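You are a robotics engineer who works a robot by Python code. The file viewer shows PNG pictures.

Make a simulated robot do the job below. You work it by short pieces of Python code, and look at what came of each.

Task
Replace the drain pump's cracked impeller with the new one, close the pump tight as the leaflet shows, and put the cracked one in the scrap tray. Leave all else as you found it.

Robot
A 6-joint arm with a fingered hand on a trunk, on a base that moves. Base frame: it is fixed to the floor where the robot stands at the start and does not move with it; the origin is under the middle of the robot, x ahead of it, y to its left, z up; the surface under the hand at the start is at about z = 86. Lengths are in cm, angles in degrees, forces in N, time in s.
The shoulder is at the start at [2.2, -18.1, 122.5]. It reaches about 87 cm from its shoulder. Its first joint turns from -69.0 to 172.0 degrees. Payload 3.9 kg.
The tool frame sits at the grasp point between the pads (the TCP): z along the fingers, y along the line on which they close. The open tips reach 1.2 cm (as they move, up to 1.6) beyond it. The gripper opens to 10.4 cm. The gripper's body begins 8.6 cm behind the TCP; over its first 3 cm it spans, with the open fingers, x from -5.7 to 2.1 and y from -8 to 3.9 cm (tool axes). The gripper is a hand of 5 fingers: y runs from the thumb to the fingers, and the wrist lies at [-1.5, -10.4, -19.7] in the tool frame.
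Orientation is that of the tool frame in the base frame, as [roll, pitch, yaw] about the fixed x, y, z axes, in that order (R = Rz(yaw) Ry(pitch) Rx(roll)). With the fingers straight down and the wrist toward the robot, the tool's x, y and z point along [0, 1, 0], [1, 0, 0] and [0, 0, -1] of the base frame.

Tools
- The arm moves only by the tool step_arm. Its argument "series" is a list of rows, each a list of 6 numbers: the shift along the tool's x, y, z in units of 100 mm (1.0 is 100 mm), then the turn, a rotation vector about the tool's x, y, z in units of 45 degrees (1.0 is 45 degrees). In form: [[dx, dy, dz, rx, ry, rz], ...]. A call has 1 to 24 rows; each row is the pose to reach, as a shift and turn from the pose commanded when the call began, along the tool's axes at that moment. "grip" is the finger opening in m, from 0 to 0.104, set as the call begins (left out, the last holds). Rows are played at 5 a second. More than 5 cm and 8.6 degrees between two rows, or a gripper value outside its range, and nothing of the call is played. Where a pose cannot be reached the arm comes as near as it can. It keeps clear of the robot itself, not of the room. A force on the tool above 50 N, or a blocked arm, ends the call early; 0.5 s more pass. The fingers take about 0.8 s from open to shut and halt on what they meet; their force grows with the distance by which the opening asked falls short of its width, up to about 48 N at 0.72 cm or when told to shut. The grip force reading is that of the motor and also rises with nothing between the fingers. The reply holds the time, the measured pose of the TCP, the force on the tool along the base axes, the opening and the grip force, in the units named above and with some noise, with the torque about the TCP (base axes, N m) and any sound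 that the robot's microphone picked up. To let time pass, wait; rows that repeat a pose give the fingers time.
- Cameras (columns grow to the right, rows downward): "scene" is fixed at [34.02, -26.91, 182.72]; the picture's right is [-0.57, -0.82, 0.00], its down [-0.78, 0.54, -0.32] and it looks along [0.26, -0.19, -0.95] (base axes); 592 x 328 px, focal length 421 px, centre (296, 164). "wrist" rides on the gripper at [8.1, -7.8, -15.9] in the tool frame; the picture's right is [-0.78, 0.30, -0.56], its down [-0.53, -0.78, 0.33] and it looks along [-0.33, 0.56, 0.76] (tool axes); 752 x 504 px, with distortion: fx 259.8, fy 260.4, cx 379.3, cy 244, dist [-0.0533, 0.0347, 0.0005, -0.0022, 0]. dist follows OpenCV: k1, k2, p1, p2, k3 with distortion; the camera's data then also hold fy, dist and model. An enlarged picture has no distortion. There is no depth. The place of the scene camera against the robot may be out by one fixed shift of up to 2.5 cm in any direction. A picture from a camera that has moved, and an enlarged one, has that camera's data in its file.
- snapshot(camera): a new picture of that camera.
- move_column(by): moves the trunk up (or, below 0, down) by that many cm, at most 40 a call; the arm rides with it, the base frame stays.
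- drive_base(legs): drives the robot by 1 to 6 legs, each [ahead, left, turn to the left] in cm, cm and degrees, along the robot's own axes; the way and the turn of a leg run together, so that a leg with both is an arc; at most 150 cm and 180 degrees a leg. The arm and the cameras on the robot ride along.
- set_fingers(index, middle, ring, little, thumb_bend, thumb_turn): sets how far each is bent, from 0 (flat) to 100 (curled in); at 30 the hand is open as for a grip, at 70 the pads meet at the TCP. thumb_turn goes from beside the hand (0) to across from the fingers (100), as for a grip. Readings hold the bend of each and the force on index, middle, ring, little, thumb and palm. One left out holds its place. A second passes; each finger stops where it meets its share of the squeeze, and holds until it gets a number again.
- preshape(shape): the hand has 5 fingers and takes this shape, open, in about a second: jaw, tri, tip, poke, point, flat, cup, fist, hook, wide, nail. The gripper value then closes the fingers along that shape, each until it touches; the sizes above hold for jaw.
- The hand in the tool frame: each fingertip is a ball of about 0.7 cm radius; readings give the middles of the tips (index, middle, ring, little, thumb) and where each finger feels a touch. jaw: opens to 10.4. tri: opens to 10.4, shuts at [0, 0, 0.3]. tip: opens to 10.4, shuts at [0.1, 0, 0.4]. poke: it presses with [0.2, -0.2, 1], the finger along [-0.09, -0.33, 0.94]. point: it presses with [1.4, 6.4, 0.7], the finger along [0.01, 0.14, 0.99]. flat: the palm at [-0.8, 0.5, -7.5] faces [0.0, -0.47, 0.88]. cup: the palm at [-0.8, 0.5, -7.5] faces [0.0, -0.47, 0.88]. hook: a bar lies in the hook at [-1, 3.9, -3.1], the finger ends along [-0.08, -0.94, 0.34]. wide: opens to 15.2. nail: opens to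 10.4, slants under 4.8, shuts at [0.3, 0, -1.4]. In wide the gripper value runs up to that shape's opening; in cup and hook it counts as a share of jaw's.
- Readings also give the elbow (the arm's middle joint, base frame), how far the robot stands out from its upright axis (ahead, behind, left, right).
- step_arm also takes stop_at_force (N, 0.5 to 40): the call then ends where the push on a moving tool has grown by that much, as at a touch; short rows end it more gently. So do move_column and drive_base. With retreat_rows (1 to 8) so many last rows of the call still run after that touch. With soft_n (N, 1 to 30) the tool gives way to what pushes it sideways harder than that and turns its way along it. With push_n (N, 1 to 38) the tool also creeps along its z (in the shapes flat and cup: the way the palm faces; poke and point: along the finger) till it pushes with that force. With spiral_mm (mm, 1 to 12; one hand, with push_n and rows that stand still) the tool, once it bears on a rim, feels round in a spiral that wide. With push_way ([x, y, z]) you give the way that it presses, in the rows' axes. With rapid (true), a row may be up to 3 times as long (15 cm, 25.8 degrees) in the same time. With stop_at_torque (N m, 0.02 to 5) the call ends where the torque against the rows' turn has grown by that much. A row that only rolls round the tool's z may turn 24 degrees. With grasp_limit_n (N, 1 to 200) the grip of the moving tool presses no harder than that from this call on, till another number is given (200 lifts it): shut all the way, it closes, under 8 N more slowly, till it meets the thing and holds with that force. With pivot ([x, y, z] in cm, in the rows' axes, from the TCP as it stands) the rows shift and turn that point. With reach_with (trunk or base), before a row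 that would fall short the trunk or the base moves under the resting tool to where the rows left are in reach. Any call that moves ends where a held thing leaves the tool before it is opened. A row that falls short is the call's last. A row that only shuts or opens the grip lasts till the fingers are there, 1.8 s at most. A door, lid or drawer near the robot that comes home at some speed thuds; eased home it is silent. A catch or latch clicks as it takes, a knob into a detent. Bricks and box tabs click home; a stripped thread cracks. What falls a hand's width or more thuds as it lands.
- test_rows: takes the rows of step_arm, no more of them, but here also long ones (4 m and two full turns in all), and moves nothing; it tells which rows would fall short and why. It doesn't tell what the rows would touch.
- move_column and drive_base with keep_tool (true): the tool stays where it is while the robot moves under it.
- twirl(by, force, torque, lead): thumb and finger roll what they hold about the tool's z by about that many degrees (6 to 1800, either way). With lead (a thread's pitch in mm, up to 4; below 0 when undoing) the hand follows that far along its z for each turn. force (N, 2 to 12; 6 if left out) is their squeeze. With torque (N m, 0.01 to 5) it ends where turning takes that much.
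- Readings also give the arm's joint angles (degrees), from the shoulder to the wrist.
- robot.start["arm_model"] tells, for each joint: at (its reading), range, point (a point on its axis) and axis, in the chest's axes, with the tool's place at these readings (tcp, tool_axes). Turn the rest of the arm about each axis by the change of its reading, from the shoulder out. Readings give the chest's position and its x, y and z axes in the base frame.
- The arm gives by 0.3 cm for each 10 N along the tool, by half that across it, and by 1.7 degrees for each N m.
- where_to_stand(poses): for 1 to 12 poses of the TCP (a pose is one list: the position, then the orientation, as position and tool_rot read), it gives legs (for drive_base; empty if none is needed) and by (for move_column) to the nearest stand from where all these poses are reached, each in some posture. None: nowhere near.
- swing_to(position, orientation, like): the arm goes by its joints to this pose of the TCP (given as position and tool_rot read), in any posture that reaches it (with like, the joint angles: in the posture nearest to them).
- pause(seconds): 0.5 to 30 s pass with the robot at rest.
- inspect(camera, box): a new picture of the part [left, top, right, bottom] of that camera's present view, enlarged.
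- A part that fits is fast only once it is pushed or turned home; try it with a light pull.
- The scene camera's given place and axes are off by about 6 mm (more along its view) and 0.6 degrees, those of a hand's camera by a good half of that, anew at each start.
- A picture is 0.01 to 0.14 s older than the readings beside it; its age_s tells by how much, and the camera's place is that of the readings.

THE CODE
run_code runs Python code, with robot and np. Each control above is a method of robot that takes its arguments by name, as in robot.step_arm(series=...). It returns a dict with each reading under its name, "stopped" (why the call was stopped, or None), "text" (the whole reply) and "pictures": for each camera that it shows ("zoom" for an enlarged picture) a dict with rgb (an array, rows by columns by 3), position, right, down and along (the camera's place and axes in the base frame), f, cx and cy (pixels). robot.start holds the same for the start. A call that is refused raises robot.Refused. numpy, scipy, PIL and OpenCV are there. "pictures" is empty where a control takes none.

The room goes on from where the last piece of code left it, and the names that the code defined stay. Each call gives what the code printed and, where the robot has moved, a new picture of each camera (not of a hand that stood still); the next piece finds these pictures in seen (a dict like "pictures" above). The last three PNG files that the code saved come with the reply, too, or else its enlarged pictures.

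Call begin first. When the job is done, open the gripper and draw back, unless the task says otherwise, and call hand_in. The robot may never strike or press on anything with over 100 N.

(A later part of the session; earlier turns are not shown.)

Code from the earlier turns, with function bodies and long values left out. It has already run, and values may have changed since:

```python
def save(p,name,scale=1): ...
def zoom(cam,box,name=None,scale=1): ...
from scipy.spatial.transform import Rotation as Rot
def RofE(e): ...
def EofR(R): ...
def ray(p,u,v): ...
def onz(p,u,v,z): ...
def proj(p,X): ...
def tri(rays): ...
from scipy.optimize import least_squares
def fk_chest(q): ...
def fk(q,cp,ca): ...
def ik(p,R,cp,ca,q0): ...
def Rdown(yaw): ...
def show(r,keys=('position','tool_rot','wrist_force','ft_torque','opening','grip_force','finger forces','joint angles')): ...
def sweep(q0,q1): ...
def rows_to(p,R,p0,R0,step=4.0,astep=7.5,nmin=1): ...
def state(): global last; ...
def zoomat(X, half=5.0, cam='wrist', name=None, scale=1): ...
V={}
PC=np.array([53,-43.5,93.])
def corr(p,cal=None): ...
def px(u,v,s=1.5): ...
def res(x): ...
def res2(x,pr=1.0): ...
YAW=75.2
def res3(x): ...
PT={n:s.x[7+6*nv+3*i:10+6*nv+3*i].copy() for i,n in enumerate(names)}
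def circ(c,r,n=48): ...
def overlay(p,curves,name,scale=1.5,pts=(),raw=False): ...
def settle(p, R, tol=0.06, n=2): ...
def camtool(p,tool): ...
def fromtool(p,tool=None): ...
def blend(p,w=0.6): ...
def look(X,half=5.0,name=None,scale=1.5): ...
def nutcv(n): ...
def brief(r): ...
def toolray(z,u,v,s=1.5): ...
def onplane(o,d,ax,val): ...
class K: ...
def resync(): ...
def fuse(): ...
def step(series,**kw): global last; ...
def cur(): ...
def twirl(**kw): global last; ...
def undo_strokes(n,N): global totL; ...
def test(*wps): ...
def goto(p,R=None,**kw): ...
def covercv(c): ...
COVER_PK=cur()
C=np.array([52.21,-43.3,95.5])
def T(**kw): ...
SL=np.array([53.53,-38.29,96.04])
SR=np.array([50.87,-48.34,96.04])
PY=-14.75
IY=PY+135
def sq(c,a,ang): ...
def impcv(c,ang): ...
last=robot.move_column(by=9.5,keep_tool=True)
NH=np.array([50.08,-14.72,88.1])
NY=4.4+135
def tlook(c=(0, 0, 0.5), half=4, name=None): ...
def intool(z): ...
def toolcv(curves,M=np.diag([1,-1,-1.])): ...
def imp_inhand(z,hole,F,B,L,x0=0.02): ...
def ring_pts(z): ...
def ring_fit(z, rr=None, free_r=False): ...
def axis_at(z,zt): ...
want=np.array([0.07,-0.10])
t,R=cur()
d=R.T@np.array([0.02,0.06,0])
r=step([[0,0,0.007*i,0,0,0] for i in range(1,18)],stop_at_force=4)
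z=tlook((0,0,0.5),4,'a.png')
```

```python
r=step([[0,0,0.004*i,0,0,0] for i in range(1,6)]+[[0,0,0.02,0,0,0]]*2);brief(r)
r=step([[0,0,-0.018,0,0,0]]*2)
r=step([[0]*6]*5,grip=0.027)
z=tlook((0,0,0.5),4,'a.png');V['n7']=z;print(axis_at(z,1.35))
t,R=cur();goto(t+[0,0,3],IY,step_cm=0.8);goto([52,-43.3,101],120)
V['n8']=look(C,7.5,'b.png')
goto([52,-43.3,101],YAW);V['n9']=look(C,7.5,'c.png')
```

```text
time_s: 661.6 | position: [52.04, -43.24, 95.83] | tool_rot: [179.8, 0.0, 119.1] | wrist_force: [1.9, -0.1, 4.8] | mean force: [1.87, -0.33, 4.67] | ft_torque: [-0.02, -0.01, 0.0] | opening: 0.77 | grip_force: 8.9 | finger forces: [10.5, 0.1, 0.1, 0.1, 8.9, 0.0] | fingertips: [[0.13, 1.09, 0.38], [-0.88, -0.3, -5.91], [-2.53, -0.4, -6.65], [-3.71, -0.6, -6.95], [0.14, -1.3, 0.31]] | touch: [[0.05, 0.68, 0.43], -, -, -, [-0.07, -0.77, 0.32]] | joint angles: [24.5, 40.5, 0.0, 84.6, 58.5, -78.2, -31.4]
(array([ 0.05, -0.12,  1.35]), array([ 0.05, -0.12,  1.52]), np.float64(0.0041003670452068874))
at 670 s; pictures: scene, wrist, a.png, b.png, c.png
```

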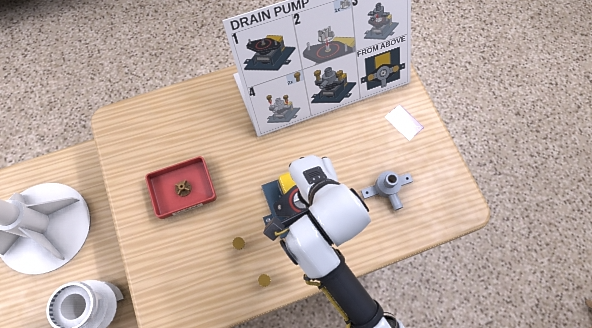

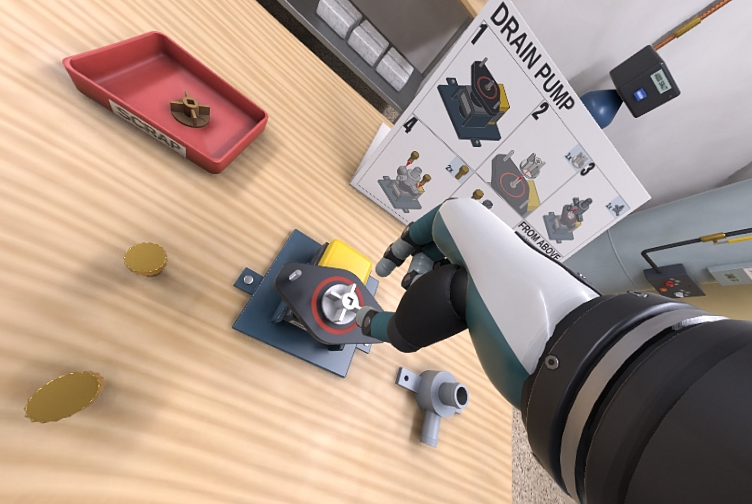

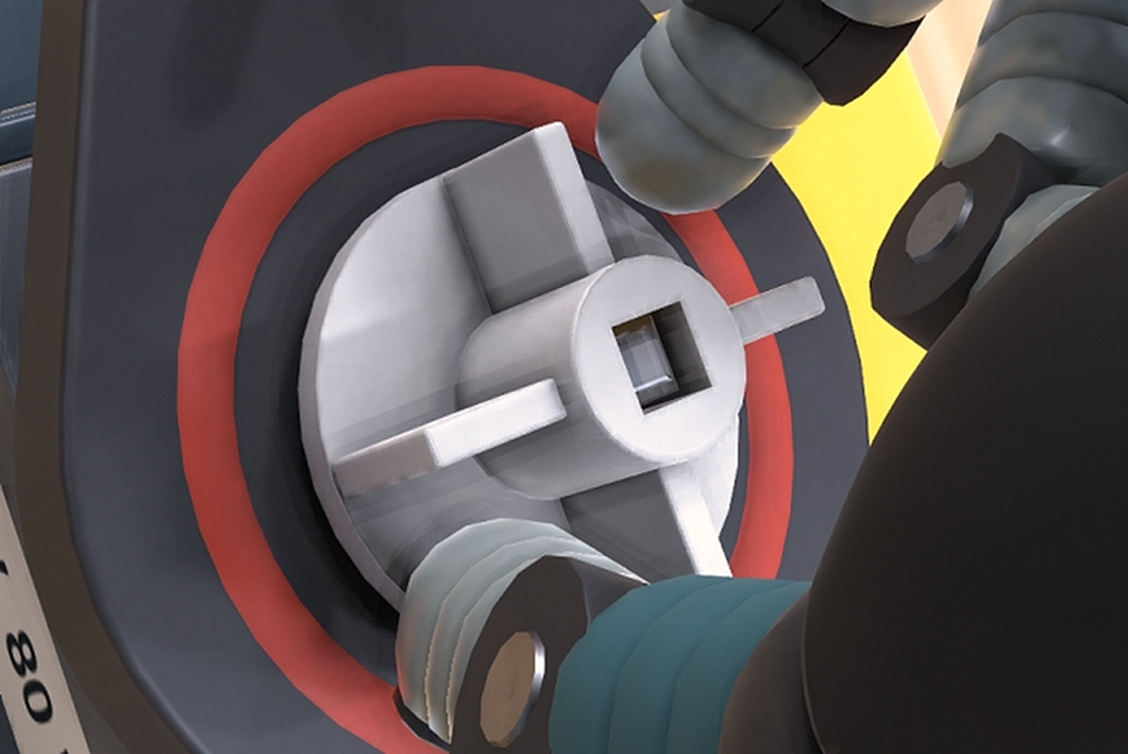

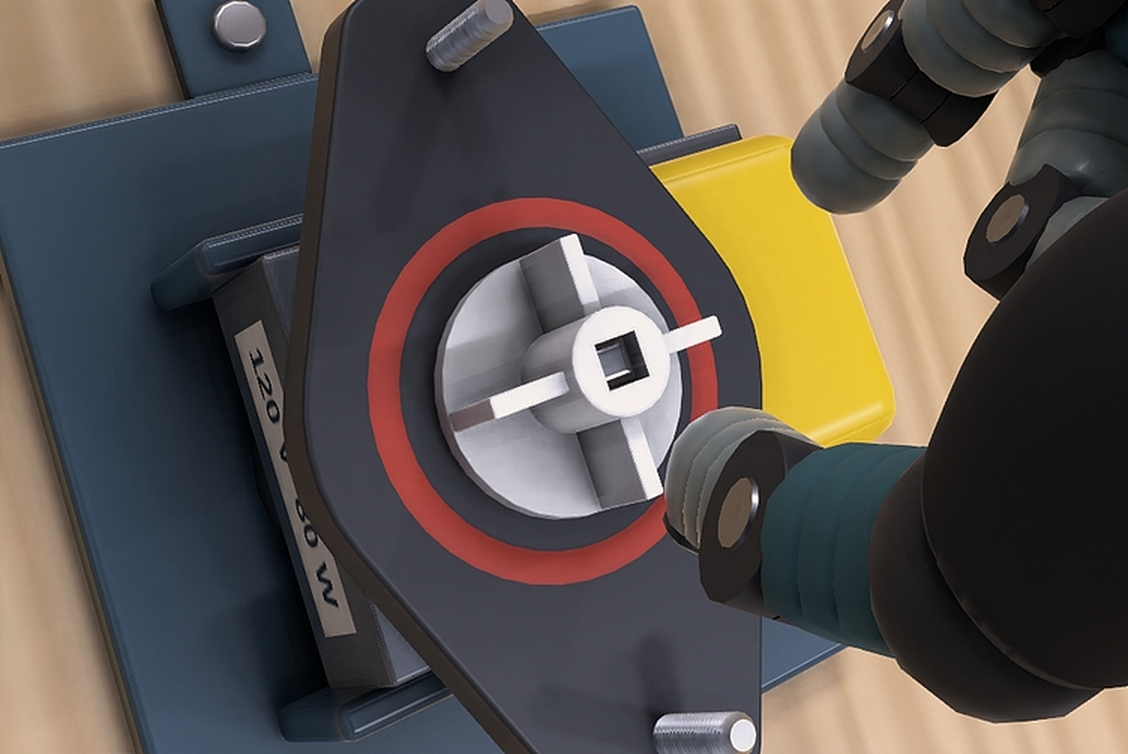

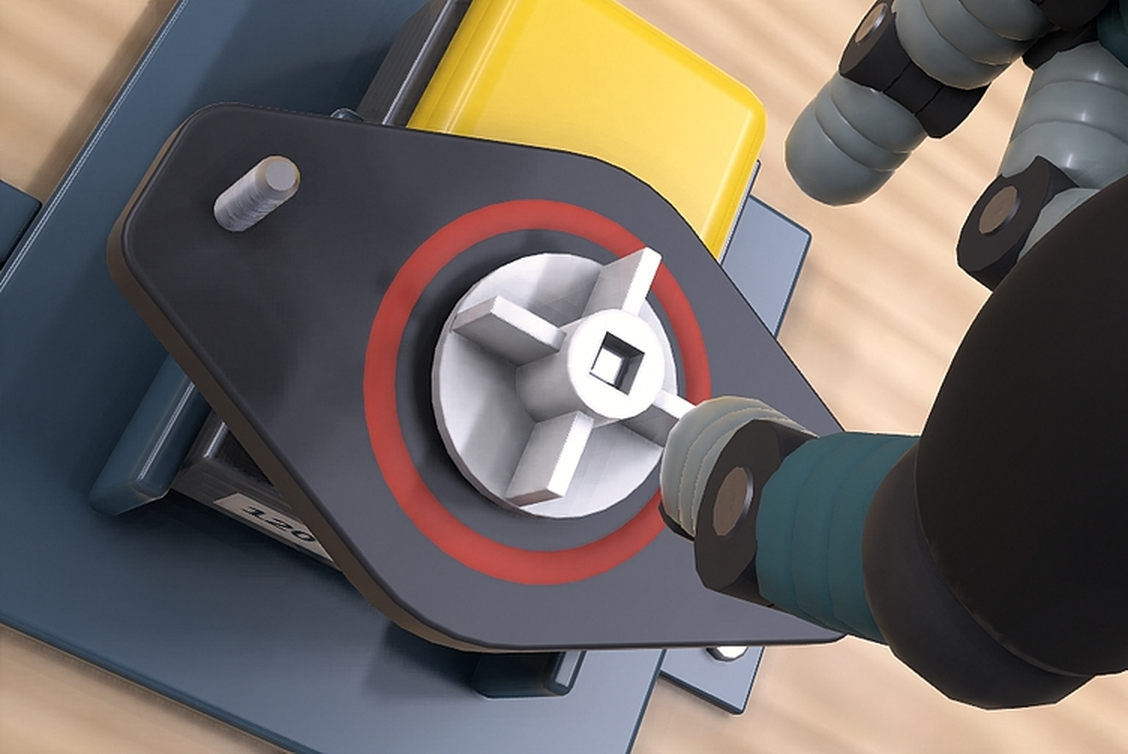

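```python
step([[0]*6],grip=0.046)
goto([52,-43.3,104],YAW);goto([45,-63,104],YAW);P=COVER_PK[0]
goto(P+[0,0,4],YAW);goto(P,YAW,step_cm=0.8,stop_at_force=3);brief(last)
z=tlook((1,0,2.5),8,'a.png');V['cv4']=z
save(V['cv3'],'b.png',1.5)
```

```text
time_s: 676.6 | position: [45.18, -62.96, 91.01] | tool_rot: [-180.0, -0.2, 75.3] | wrist_force: [-0.2, -0.1, 0.0] | mean force: [-0.39, -0.36, -0.35] | ft_torque: [-0.02, 0.01, -0.02] | opening: 4.52 | grip_force: 0.1 | finger forces: [0.0, 0.0, 0.1, 0.0, 0.0, 0.0] | fingertips: [[0.06, 3.07, 0.46], [-0.76, -0.39, -4.66], [-2.46, -0.73, -5.46], [-3.57, -0.8, -6.22], [-0.01, -3.08, 0.27]] | joint angles: [10.9, 54.6, 0.0, 71.3, 53.5, -52.4, -0.6]
at 677 s; pictures: scene, wrist, a.png, b.png
```

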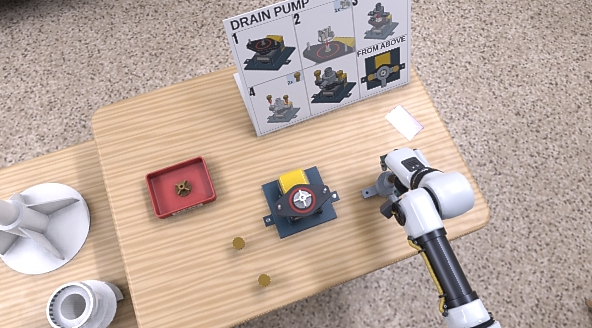

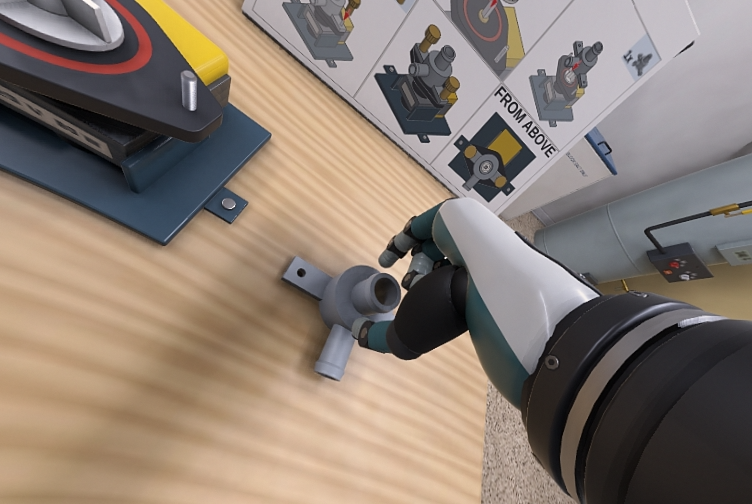

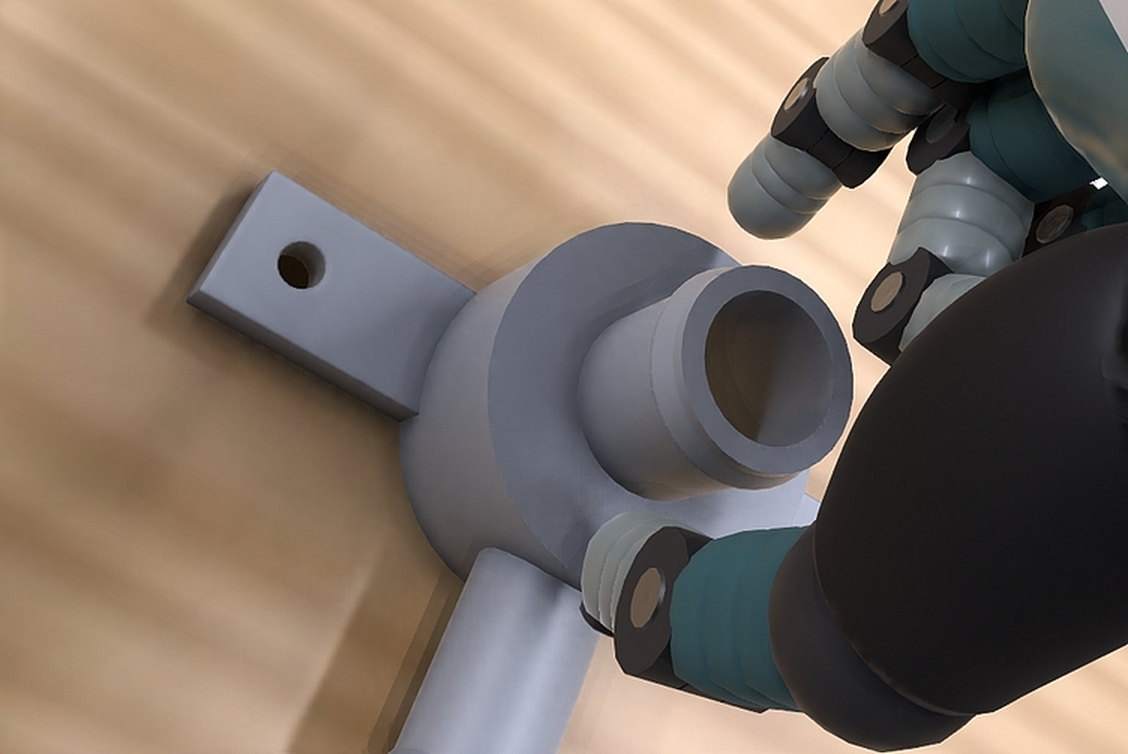

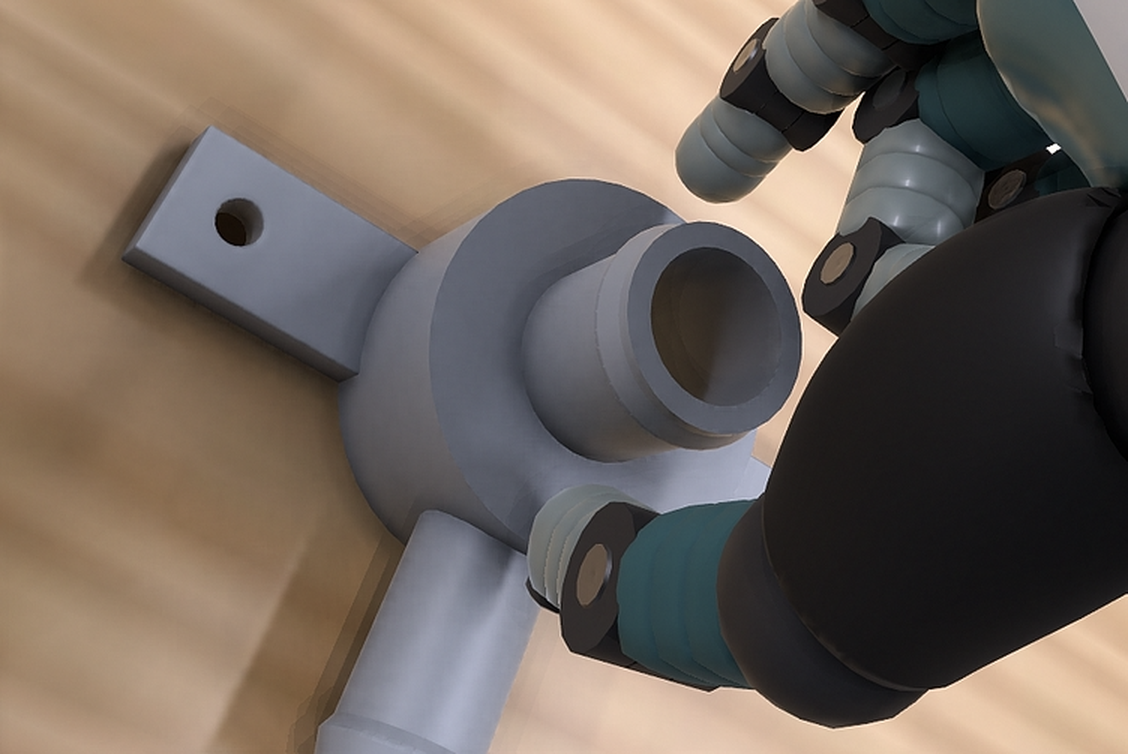

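```python
r=step([[0]*6]*7,grip=0.0,grasp_limit_n=10);brief(r)
goto(P+[0,0,3],YAW,step_cm=0.8);goto([45,-63,104.5],YAW,step_cm=2.5);goto([52.2,-43.33,104.5],YAW,step_cm=2.5)
z=tlook((1.5,0,5),9,'a.png');V['cv5']=z;print(ring_fit(z))
goto([52.2,-43.33,101.7],YAW,step_cm=1)
z=tlook((1.5,0,3.5),8,'b.png');V['cv6']=z;print(ring_fit(z));print(ring_fit(V['cv2']));brief(last)
```

```text
time_s: 679.3 | position: [45.17, -62.96, 91.02] | tool_rot: [180.0, -0.1, 75.3] | wrist_force: [0.3, -0.4, -1.0] | mean force: [-0.2, 0.07, -0.07] | ft_torque: [0.01, 0.0, 0.01] | opening: 2.13 | grip_force: 4.2 | finger forces: [4.0, 0.0, 0.1, 0.0, 3.9, 0.1] | fingertips: [[-0.05, 1.93, 0.41], [-0.83, -0.27, -5.62], [-2.5, -0.62, -6.28], [-3.65, -0.58, -6.95], [-0.01, -2.0, 0.38]] | touch: [[-0.28, 1.33, 0.36], -, -, -, [-0.09, -1.37, 0.38]] | joint angles: [10.9, 54.7, 0.0, 71.3, 53.5, -52.4, -0.5]
(array([ 0.11, -0.21,  9.98]), array([ 0.,  0., -1.]), array([ 0.  , -0.02, 10.13]), np.float64(0.006755630482681019))
(array([-0.41,  0.17,  9.04]), array([ 0.,  0., -1.]), array([ 0.01, -0.04,  7.33]), np.float64(0.009582064682114977))
(array([-1.32,  0.89, 11.29]), array([-0., -0., -1.]), array([ 0.  , -0.04,  6.94]), np.float64(0.013091861969635854))
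time_s: 687.1 | position: [52.27, -43.29, 101.69] | tool_rot: [180.0, -0.1, 75.2] | wrist_force: [1.2, 1.3, 0.0] | mean force: [0.49, 0.09, -0.9] | ft_torque: [0.0, 0.01, 0.0] | opening: 2.22 | grip_force: 4.7 | finger forces: [4.0, 0.0, 0.0, 0.0, 4.1, 0.1] | fingertips: [[0.0, 1.75, 0.35], [-0.83, -0.27, -5.62], [-2.5, -0.62, -6.28], [-3.64, -0.63, -6.8], [-0.05, -1.99, 0.3]] | touch: [[-0.21, 1.38, 0.35], -, -, -, [-0.31, -1.41, 0.34]] | joint angles: [22.7, 34.6, 0.0, 99.8, 24.8, -85.3, 18.2]
at 687 s; pictures: scene, wrist, a.png, b.png
```

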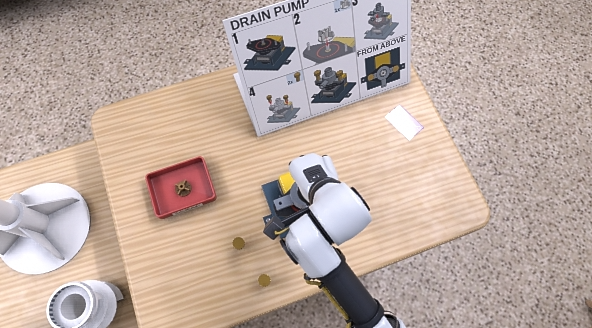

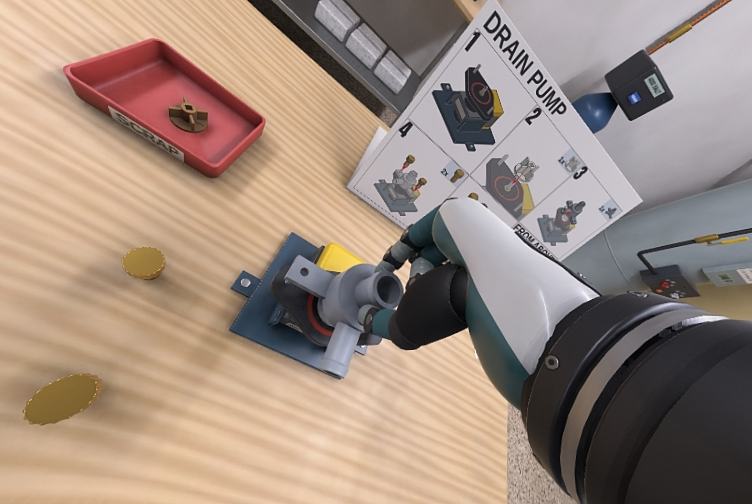

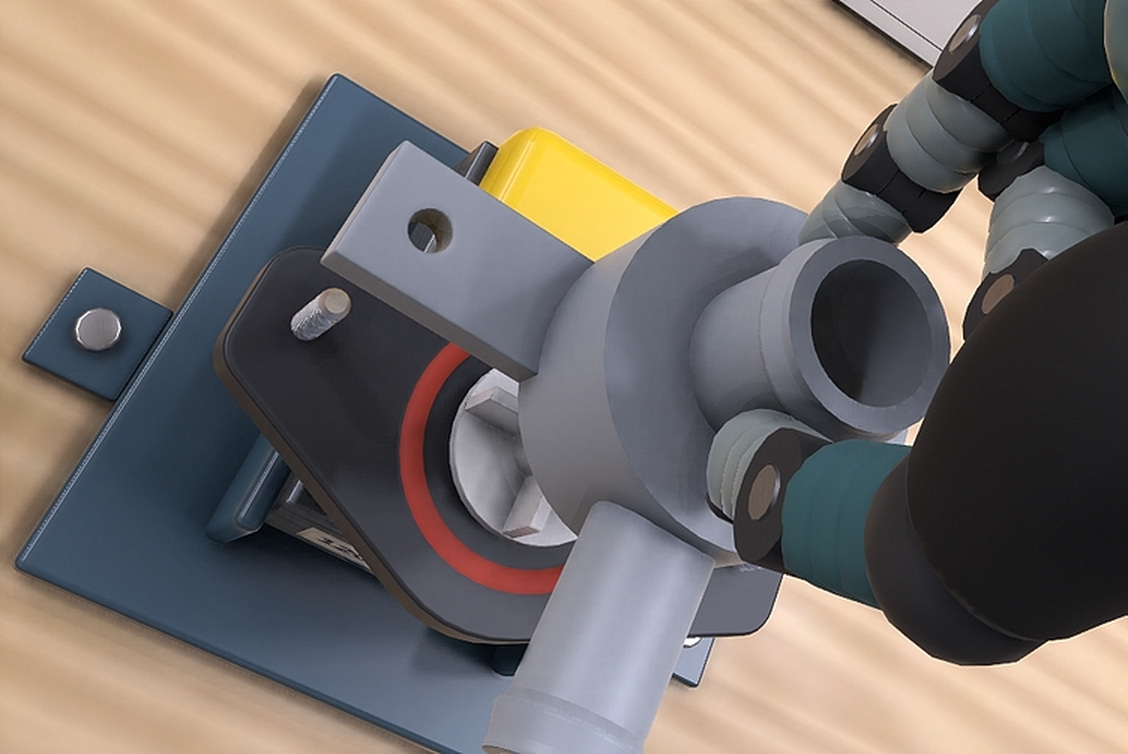

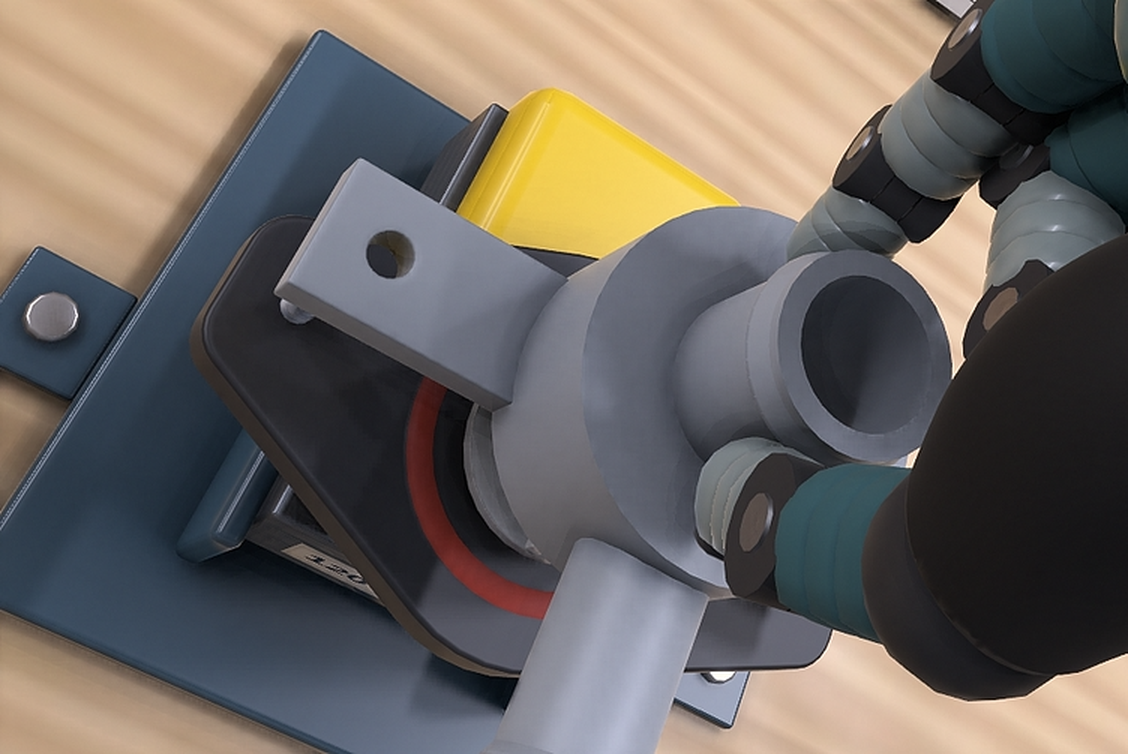

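```python
def pnp(z,pts,uvs,x0,sig=(5,5,5,3,3,10)):
    # x: translation (cm) and rotation (deg, about tool axes) of an object whose frame is z-up; base rotation maps object x(back)->tool y, y(left)->tool x, z->-z
    q=corr(intool(z));B=np.array([[0,1,0],[1,0,0],[0,0,-1.]])
    def f(x):
        R=Rot.from_rotvec(x[3:],degrees=True).as_matrix()@B
        return np.r_[np.concatenate([(proj(q,x[:3]+R@np.array(p))-px(*uv))/1.0 for p,uv in zip(pts,uvs)]),(x-x0)/np.array(sig)]
    s=least_squares(f,np.array(x0,float));cov=np.linalg.inv(s.jac.T@s.jac)
    R=Rot.from_rotvec(s.x[3:],degrees=True).as_matrix()@B
    return s.x,R,np.sqrt(np.diag(cov)),s.fun[:-6]
# pump frame: origin on the shaft axis at the plate's top
O=np.array([52.2,-43.315,94.37]);Rp=Rot.from_euler('z',PY,degrees=True).as_matrix()
W2P=lambda X:Rp.T@(np.array(X)-O)
print({k:W2P(v) for k,v in PT.items()},W2P(SL),W2P(SR))
z0=V['cv0'];q=corr(z0)
for nme,uv,zz in (('cB',(190,147),95.0),('cF',(107,276),95.0),('jF',(336,385),95.0),('jB',(392,262),95.0),('hole',(222,243),95.0),('inl',(680,338),100.04),('stud',(246,217),96.04)):
    print(nme,W2P(onz(q,*px(*uv),zz)))
q=corr(V['studL'])
for nme,uv,zz in (('cB',(526,242),95.0),('cF',(440,420),95.0),('jF',(718,555),95.0),('jB',(784,381),95.0),('hole',(565,369),95.0),('stud',(608,355),96.04)):
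    print(nme,W2P(onz(q,*px(*uv),zz)))
```

```text
{'BL': array([ 8.44,  6.94, -7.66]), 'BR': array([ 8.41, -6.94, -7.65]), 'FL': array([-4.92,  6.99, -7.67]), 'FR': array([-4.92, -6.91, -7.66]), 'bL': array([ 0.01,  8.24, -7.56]), 'inl': array([0.01, 0.01, 5.67]), 'nL': array([0.02, 5.23, 4.26]), 'nR': array([-0.01, -5.21,  4.25]), 'tB': array([ 1.18,  9.2 , -7.97]), 'tF': array([-1.14,  9.21, -7.98])} [0.01 5.2  1.67] [-0.01 -5.2   1.67]
cB [0.95 6.28 0.63]
cF [-1.4   6.36  0.63]
jF [-1.19  2.62  0.63]
jB [1.01 2.65 0.63]
hole [-0.13  5.16  0.63]
inl [-0.08 -0.01  5.67]
stud [-0.01  5.21  1.67]
cB [1.01 6.38 0.63]
cF [-1.19  6.39  0.63]
jF [-1.12  2.74  0.63]
jB [1.03 2.78 0.63]
hole [-0.06  5.33  0.63]
stud [-0.02  5.27  1.67]
at 687 s; pictures: none, as the robot has not moved
```

```python
CV=dict(cB=(1.1,6.33,0.63),cF=(-1.1,6.33,0.63),jF=(-1.1,2.6,0.63),jB=(1.1,2.6,0.63),hole=(0,5.2,0.63),inl=(0,0,5.67))
PP={k:W2P(v) for k,v in PT.items()};PP['sL']=np.array([0,5.2,1.67]);PP['ring']=np.zeros(3)
cobs=dict(cv2=dict(cB=(206,120),cF=(130,247),jF=(356,367),jB=(414,243),hole=(235,218),inl=(713,322)),
 cv5=dict(cB=(408,140),cF=(333,255),jF=(537,373),jB=(592,262),hole=(431,231),inl=(868,333)),
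 cv6=dict(cB=(359,158),cF=(287,282),jF=(512,401),jB=(567,278),hole=(391,254),inl=(864,355)))
fit={}
for k,o in cobs.items():
    x,R,sd,e=pnp(V[k],[CV[n] for n in o],list(o.values()),[0,-0.2,4.6,0,0,0],sig=(.5,.5,.15,1.5,1.5,10));fit[k]=(x,R)
    print(k,x,sd,np.abs(e).max(),'holes',x[:3]+R@[0,5.2,0],x[:3]+R@[0,-5.2,0])
pobs=dict(cv5=dict(sL=(336,302),bL=(99,329),BL=(335,73),FL=(15,565),tB=(87,268),tF=(22,357)),
          cv6=dict(bL=(51,316),BL=(320,30),tB=(38,246)))
for k,o in pobs.items():
    t,Rt=V[k]['tool'];Rexp=Rt.T@Rp@np.array([[0,1,0],[1,0,0],[0,0,-1.]]).T
    x0=np.r_[Rt.T@(O-t),Rot.from_matrix(Rexp).as_rotvec(degrees=True)]
    x,R,sd,e=pnp(V[k],[PP[n] for n in o],list(o.values()),x0,sig=(.15,.15,.1,.2,.2,.3))
    print(k,x0,x,sd,np.abs(e).max(),'studs',x[:3]+R@[0,5.2,1.67],x[:3]+R@[0,-5.2,1.67])
```

```text
cv2 [-0.   -0.02  4.84  0.09  1.24 -0.7 ] [0.02 0.04 0.08 0.41 0.5  0.34] 1.5984211677026394 holes [ 5.19 -0.08  4.72] [-5.2   0.05  4.95]
cv5 [-0.21  0.09  4.85  0.87  0.91  1.62] [0.02 0.05 0.09 0.44 0.52 0.37] 2.3512411431455007 holes [4.99 0.24 4.77] [-5.4  -0.06  4.93]
cv6 [-0.28  0.14  4.83 -0.13  0.65 -0.87] [0.02 0.04 0.08 0.41 0.5  0.34] 1.64961397170471 holes [4.92 0.06 4.77] [-5.48  0.22  4.88]
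cv5 [-0.    0.01 10.12  0.   -0.01 -0.05] [-0.04 -0.06 10.09  0.18 -0.07 -0.14] [0.02 0.03 0.08 0.13 0.13 0.16] 0.7554211986221446 studs [ 5.16 -0.06  8.43] [-5.24 -0.04  8.41]
cv6 [ 0.01 -0.01  7.33  0.   -0.01 -0.05] [ 0.04 -0.13  7.35  0.04 -0.02  0.01] [0.03 0.05 0.09 0.19 0.2  0.2 ] 0.553936431101171 studs [ 5.24 -0.13  5.68] [-5.16 -0.13  5.68]
at 687 s; pictures: none, as the robot has not moved
```

```python
step([[0.030,-0.015,0,0,0,0]]*3)
r=step([[0,0,0.01*i,0,0,0] for i in range(1,9)]+[[0,0,0.08,0,0,0]],stop_at_force=2.0);brief(r)
z=tlook((1.5,0,3.5),8,'a.png');V['cv7']=z
z2=tlook((5.2,0,4.6),3,'b.png');V['cv7z']=z2;brief(last)
```

```text
time_s: 689.9 | position: [52.03, -43.12, 100.93] | tool_rot: [180.0, 0.0, 75.2] | wrist_force: [0.7, 0.5, -1.1] | ft_torque: [0.0, 0.01, 0.03] | opening: 2.33 | grip_force: 4.4 | finger forces: [4.3, 0.1, 0.0, 0.0, 4.3, 0.1] | fingertips: [[0.0, 1.75, 0.35], [-0.83, -0.27, -5.62], [-2.5, -0.62, -6.28], [-3.64, -0.63, -6.8], [0.05, -2.02, 0.29]] | touch: [[-0.23, 1.37, 0.38], -, -, -, [-0.05, -1.45, 0.25]] | joint angles: [21.6, 33.9, 0.0, 99.9, 23.9, -84.3, 18.3]
time_s: 690.9 | position: [52.03, -43.11, 100.93] | tool_rot: [180.0, -0.1, 75.2] | wrist_force: [-0.2, 0.1, 0.0] | mean force: [-0.13, 0.0, -0.73] | ft_torque: [0.03, 0.03, 0.02] | opening: 2.34 | grip_force: 4.2 | finger forces: [4.1, 0.0, 0.1, 0.0, 4.3, 0.0] | fingertips: [[0.0, 1.75, 0.35], [-0.83, -0.27, -5.62], [-2.5, -0.62, -6.28], [-3.64, -0.63, -6.8], [0.05, -2.02, 0.29]] | touch: [[-0.23, 1.44, 0.38], -, -, -, [-0.19, -1.38, 0.25]] | joint angles: [21.6, 33.9, 0.0, 99.9, 23.9, -84.4, 18.3]
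at 691 s; pictures: scene, wrist, a.png, b.png
```

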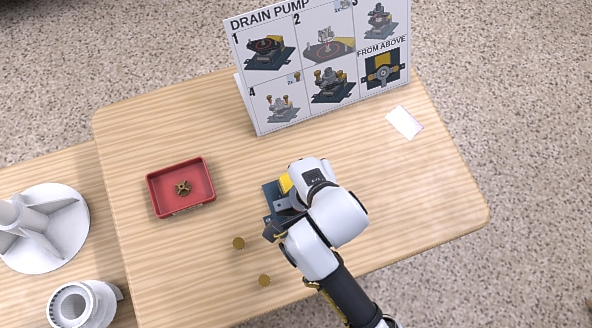

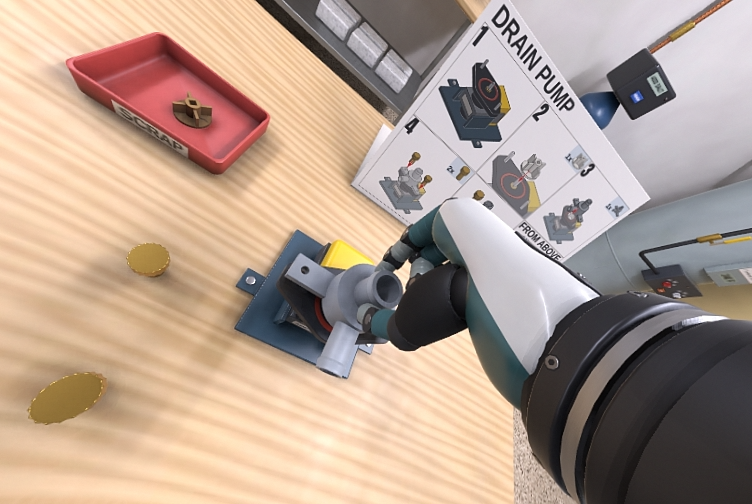

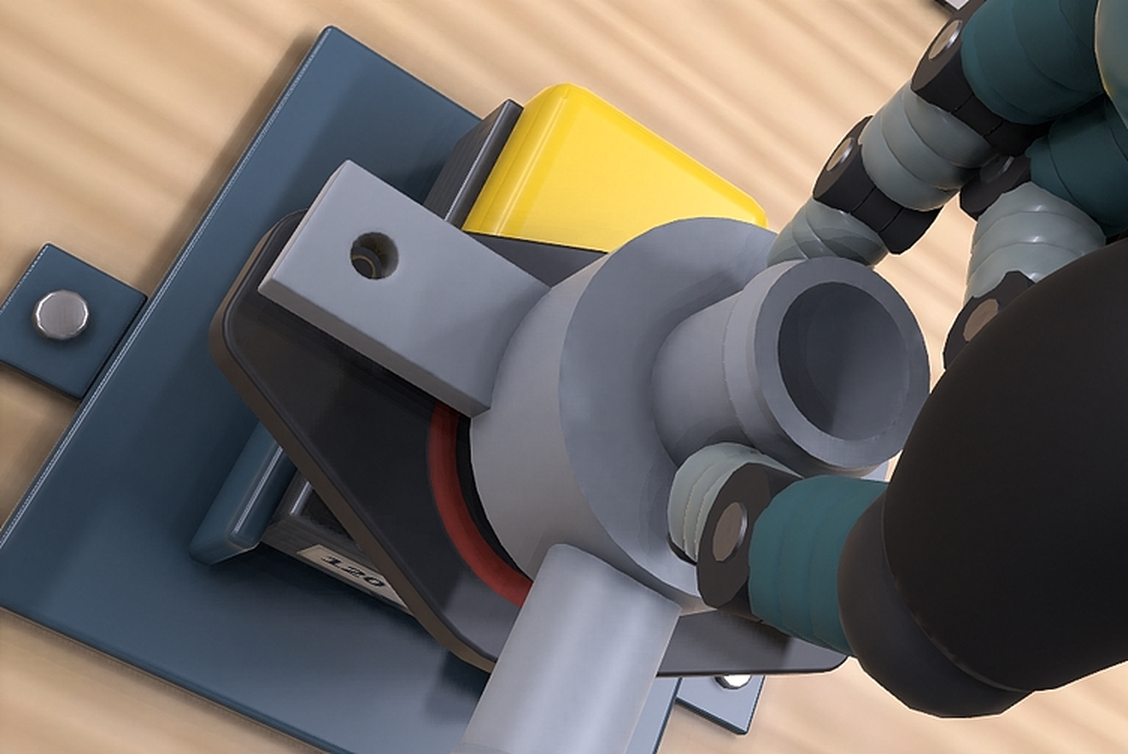

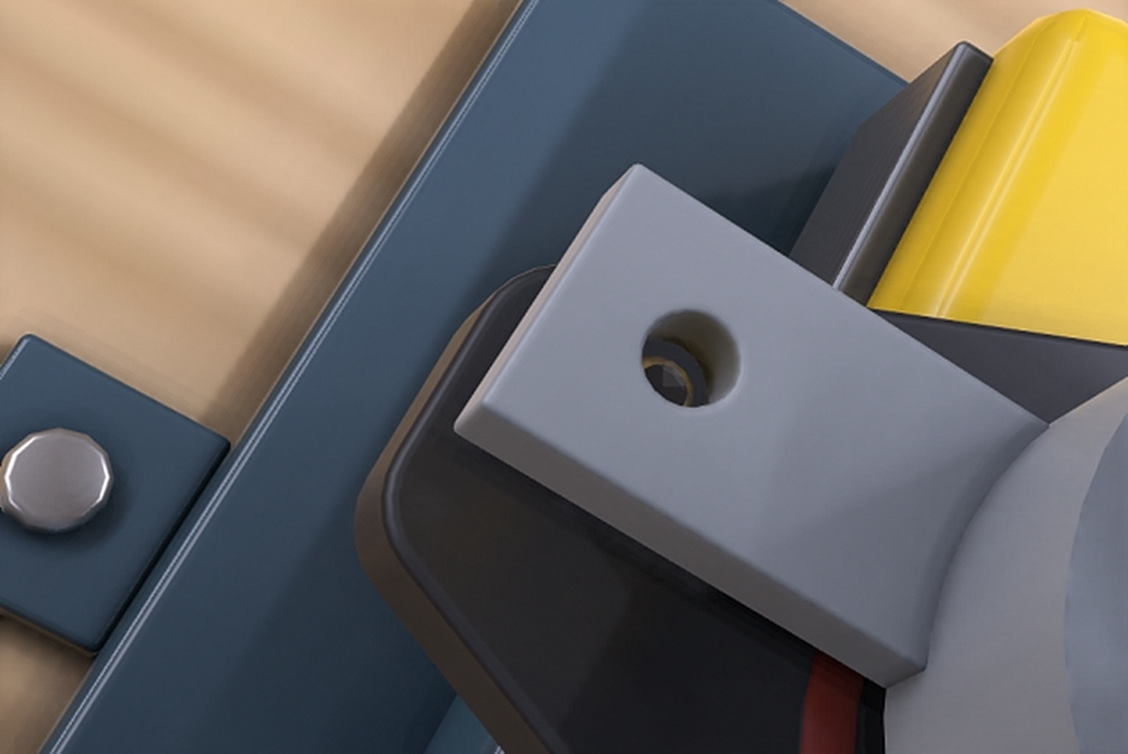

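```python
o=dict(cB=(347,160),cF=(271,280),jF=(490,407),jB=(551,288),hole=(374,256),inl=(840,361))
x,R,sd,e=pnp(V['cv7'],[CV[n] for n in o],list(o.values()),[0,-0.2,4.6,0,0,0],sig=(.5,.5,.15,1.5,1.5,10));print(x,np.abs(e).max(),'holes',x[:3]+R@[0,5.2,0],x[:3]+R@[0,-5.2,0])
o=dict(bL=(61,314),BL=(331,26),tB=(49,243));t,Rt=V['cv7']['tool'];Rexp=Rt.T@Rp@np.array([[0,1,0],[1,0,0],[0,0,-1.]]).T
x0=np.r_[Rt.T@(O-t),Rot.from_matrix(Rexp).as_rotvec(degrees=True)]
x,R,sd,e=pnp(V['cv7'],[PP[n] for n in o],list(o.values()),x0,sig=(.15,.15,.1,.2,.2,.3));print(x0,x,'studs',x[:3]+R@[0,5.2,1.67],x[:3]+R@[0,-5.2,1.67])
for zz in (4.0,4.15):print(onplane(*toolray(z2,691,358),2,zz),onplane(*toolray(z2,657,395),2,4.87))
a,b=onplane(*toolray(z2,637,165),2,4.1),onplane(*toolray(z2,1050,428),2,4.1);print(np.degrees(np.arctan2(*(a-b)[1::-1])))
a,b=onplane(*toolray(z2,478,407),2,4.1),onplane(*toolray(z2,925,668),2,4.1);print(np.degrees(np.arctan2(*(a-b)[1::-1])))
a,b=onplane(*toolray(z2,527,0),2,14.2),onplane(*toolray(z2,60,745),2,14.2);print('base plate edge',np.degrees(np.arctan2(*(a-b)[1::-1]))-90)
```

```text
[-0.29  0.09  4.81  0.61 -0.41  1.64] 1.3008922402535745 holes [4.91 0.24 4.85] [-5.49 -0.06  4.77]
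[-0.27  0.14  6.54  0.   -0.02 -0.05] [-0.28  0.11  6.51 -0.04 -0.02  0.14] studs [4.92 0.12 4.84] [-5.48  0.1   4.83]
[4.98 0.17 4.  ] [4.92 0.15 4.87]
[4.96 0.23 4.15] [4.92 0.15 4.87]
1.859225408435094
1.3240052551828918
base plate edge -0.3948927509160285
at 691 s; pictures: none, as the robot has not moved
```

```python
step([[0,0,0,0,0,-1.6/45]]*3)
z2=tlook((5.2,0,4.6),3,'b.png')
r=step([[0,0,0.007*i,0,0,0] for i in range(1,17)],stop_at_force=2.0);brief(r)
z=tlook((1.5,0,3.5),8,'a.png');V['cv8']=z;brief(last)
```

```text
time_s: 695.8 | position: [52.14, -43.13, 99.77] | tool_rot: [180.0, -0.1, 76.8] | wrist_force: [1.0, -0.4, -0.1] | ft_torque: [0.0, -0.02, 0.0] | opening: 2.31 | grip_force: 4.2 | finger forces: [4.2, 0.0, 0.0, 0.0, 4.0, 0.0] | fingertips: [[0.0, 1.75, 0.35], [-0.83, -0.27, -5.62], [-2.5, -0.62, -6.28], [-3.64, -0.63, -6.8], [0.04, -1.98, 0.31]] | touch: [[-0.23, 1.45, 0.47], -, -, -, [-0.19, -1.38, 0.4]] | joint angles: [20.6, 34.1, 0.0, 99.1, 25.0, -82.3, 16.9]
time_s: 696.3 | position: [52.13, -43.13, 99.77] | tool_rot: [180.0, -0.1, 76.8] | wrist_force: [-0.3, -0.7, -0.6] | mean force: [0.47, -0.13, -0.8] | ft_torque: [-0.03, 0.02, 0.0] | opening: 2.31 | grip_force: 4.8 | finger forces: [4.3, 0.1, 0.1, 0.1, 4.0, 0.0] | fingertips: [[0.0, 1.75, 0.35], [-0.83, -0.27, -5.62], [-2.5, -0.62, -6.28], [-3.64, -0.63, -6.8], [0.04, -1.98, 0.31]] | touch: [[-0.16, 1.43, 0.4], -, -, -, [-0.15, -1.42, 0.34]] | joint angles: [20.6, 34.1, 0.0, 99.1, 25.0, -82.3, 16.9]
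at 696 s; pictures: scene, wrist, b.png, a.png
```

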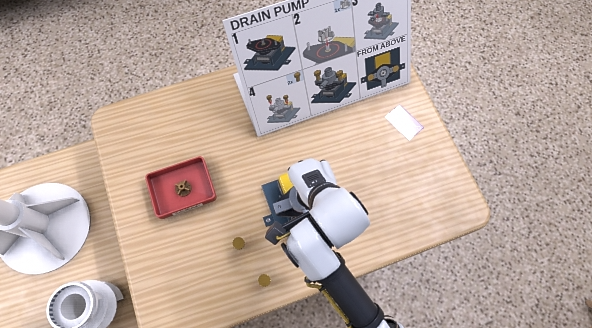

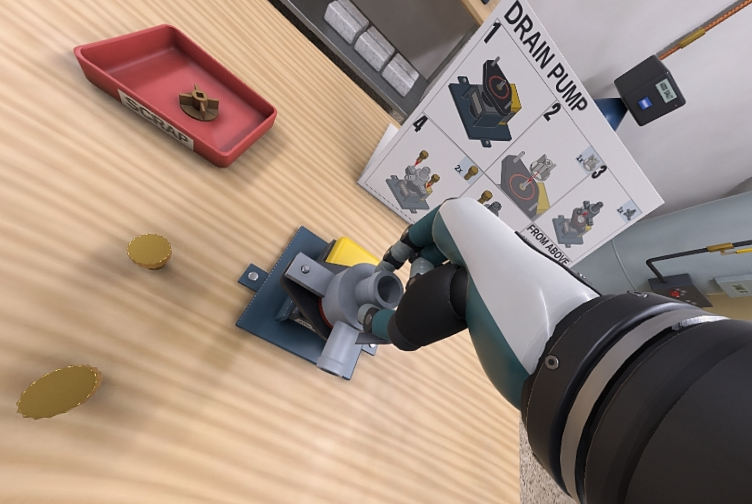

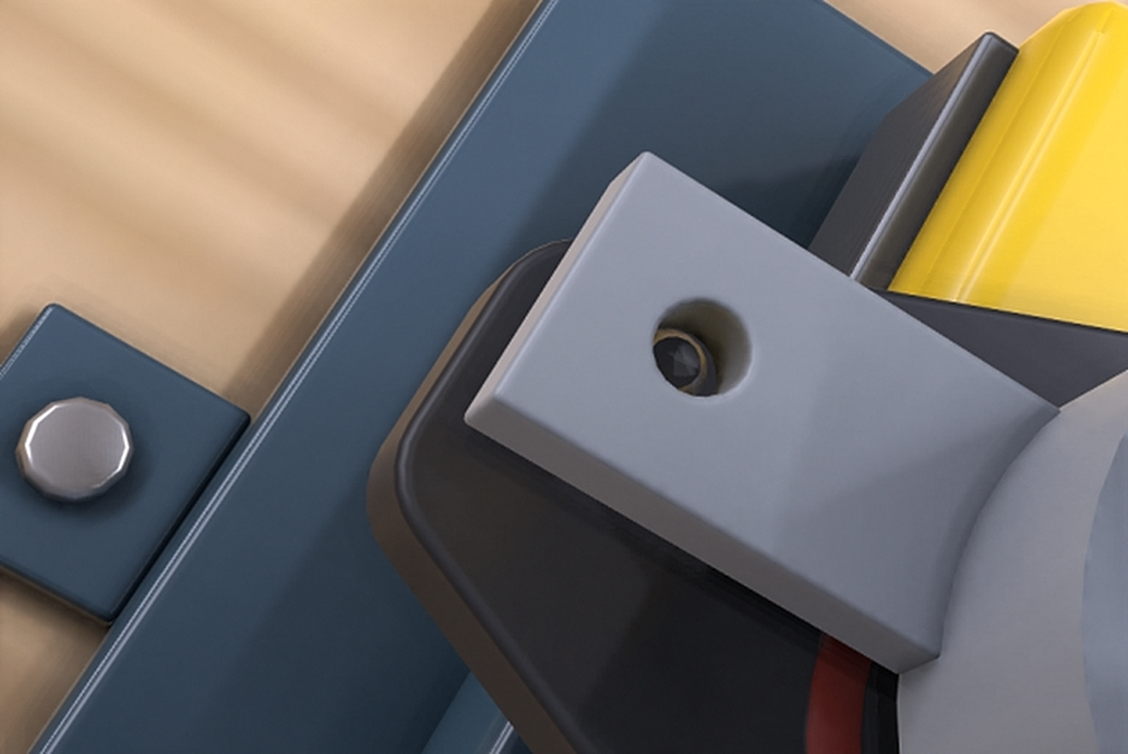

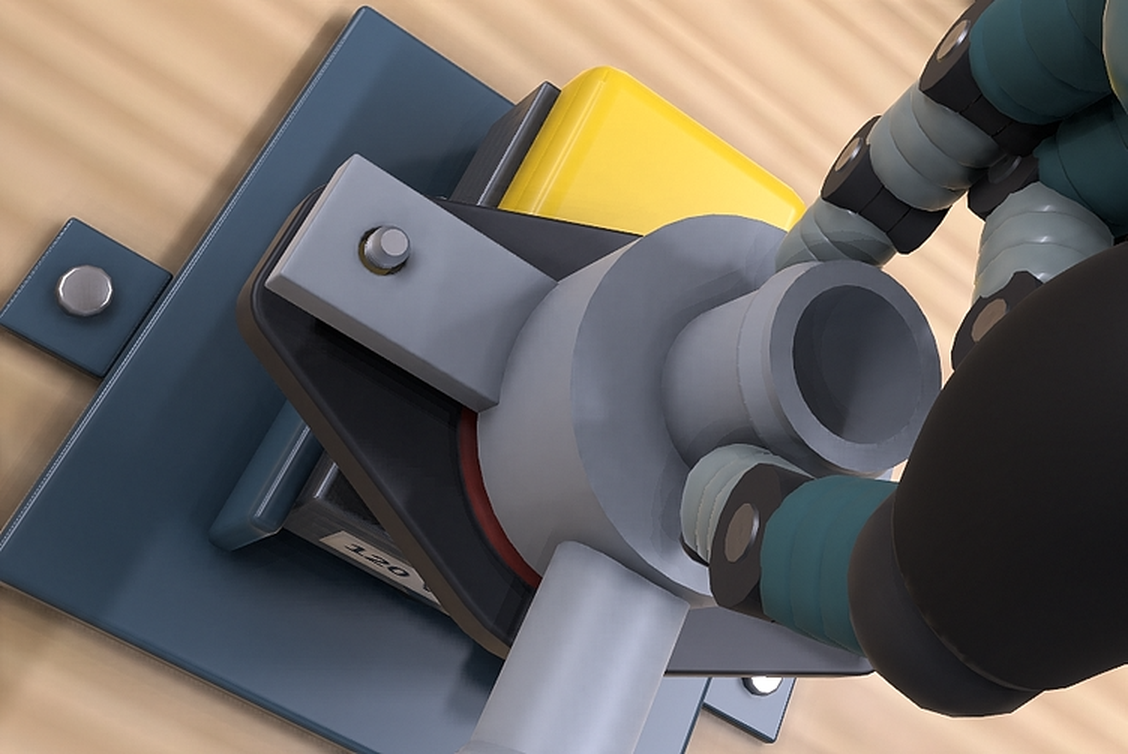

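```python
r=step([[0,0,0.007*i,0,0,0] for i in range(1,18)],stop_at_force=2.5);brief(r)
r=step([[0]*6]*5,grip=0.046)
z=tlook((1.5,0,3.5),8,'a.png');V['cv9']=z
t,R=cur();goto(t+[0,0,4],YAW,step_cm=1)
goto([48,-52,106],90);z=look(PC,11);V['cv10']=z
overlay(z,covercv(PT['inl']),'b.png',pts=[SL,SR])
```

```text
time_s: 700.2 | position: [52.07, -43.02, 99.0] | tool_rot: [-179.9, -0.1, 76.8] | wrist_force: [-0.4, -0.3, 0.0] | ft_torque: [-0.02, -0.02, 0.0] | opening: 2.46 | grip_force: 5.5 | finger forces: [4.6, 0.1, 0.0, 0.0, 4.2, 0.0] | fingertips: [[0.0, 1.75, 0.35], [-0.82, -0.17, -5.58], [-2.45, -0.47, -6.35], [-3.65, -0.59, -6.95], [0.13, -1.88, 0.26]] | touch: [[-0.28, 1.27, 0.4], -, -, -, [-0.1, -1.32, 0.32]] | joint angles: [20.1, 33.6, 0.0, 98.2, 24.4, -81.1, 16.5] | stopped in row 17: the force on the tool changed by as much as was asked; the commanded pose now lies on the row's line, as far along as the tool got
at 706 s; pictures: scene, wrist, a.png, b.png
```

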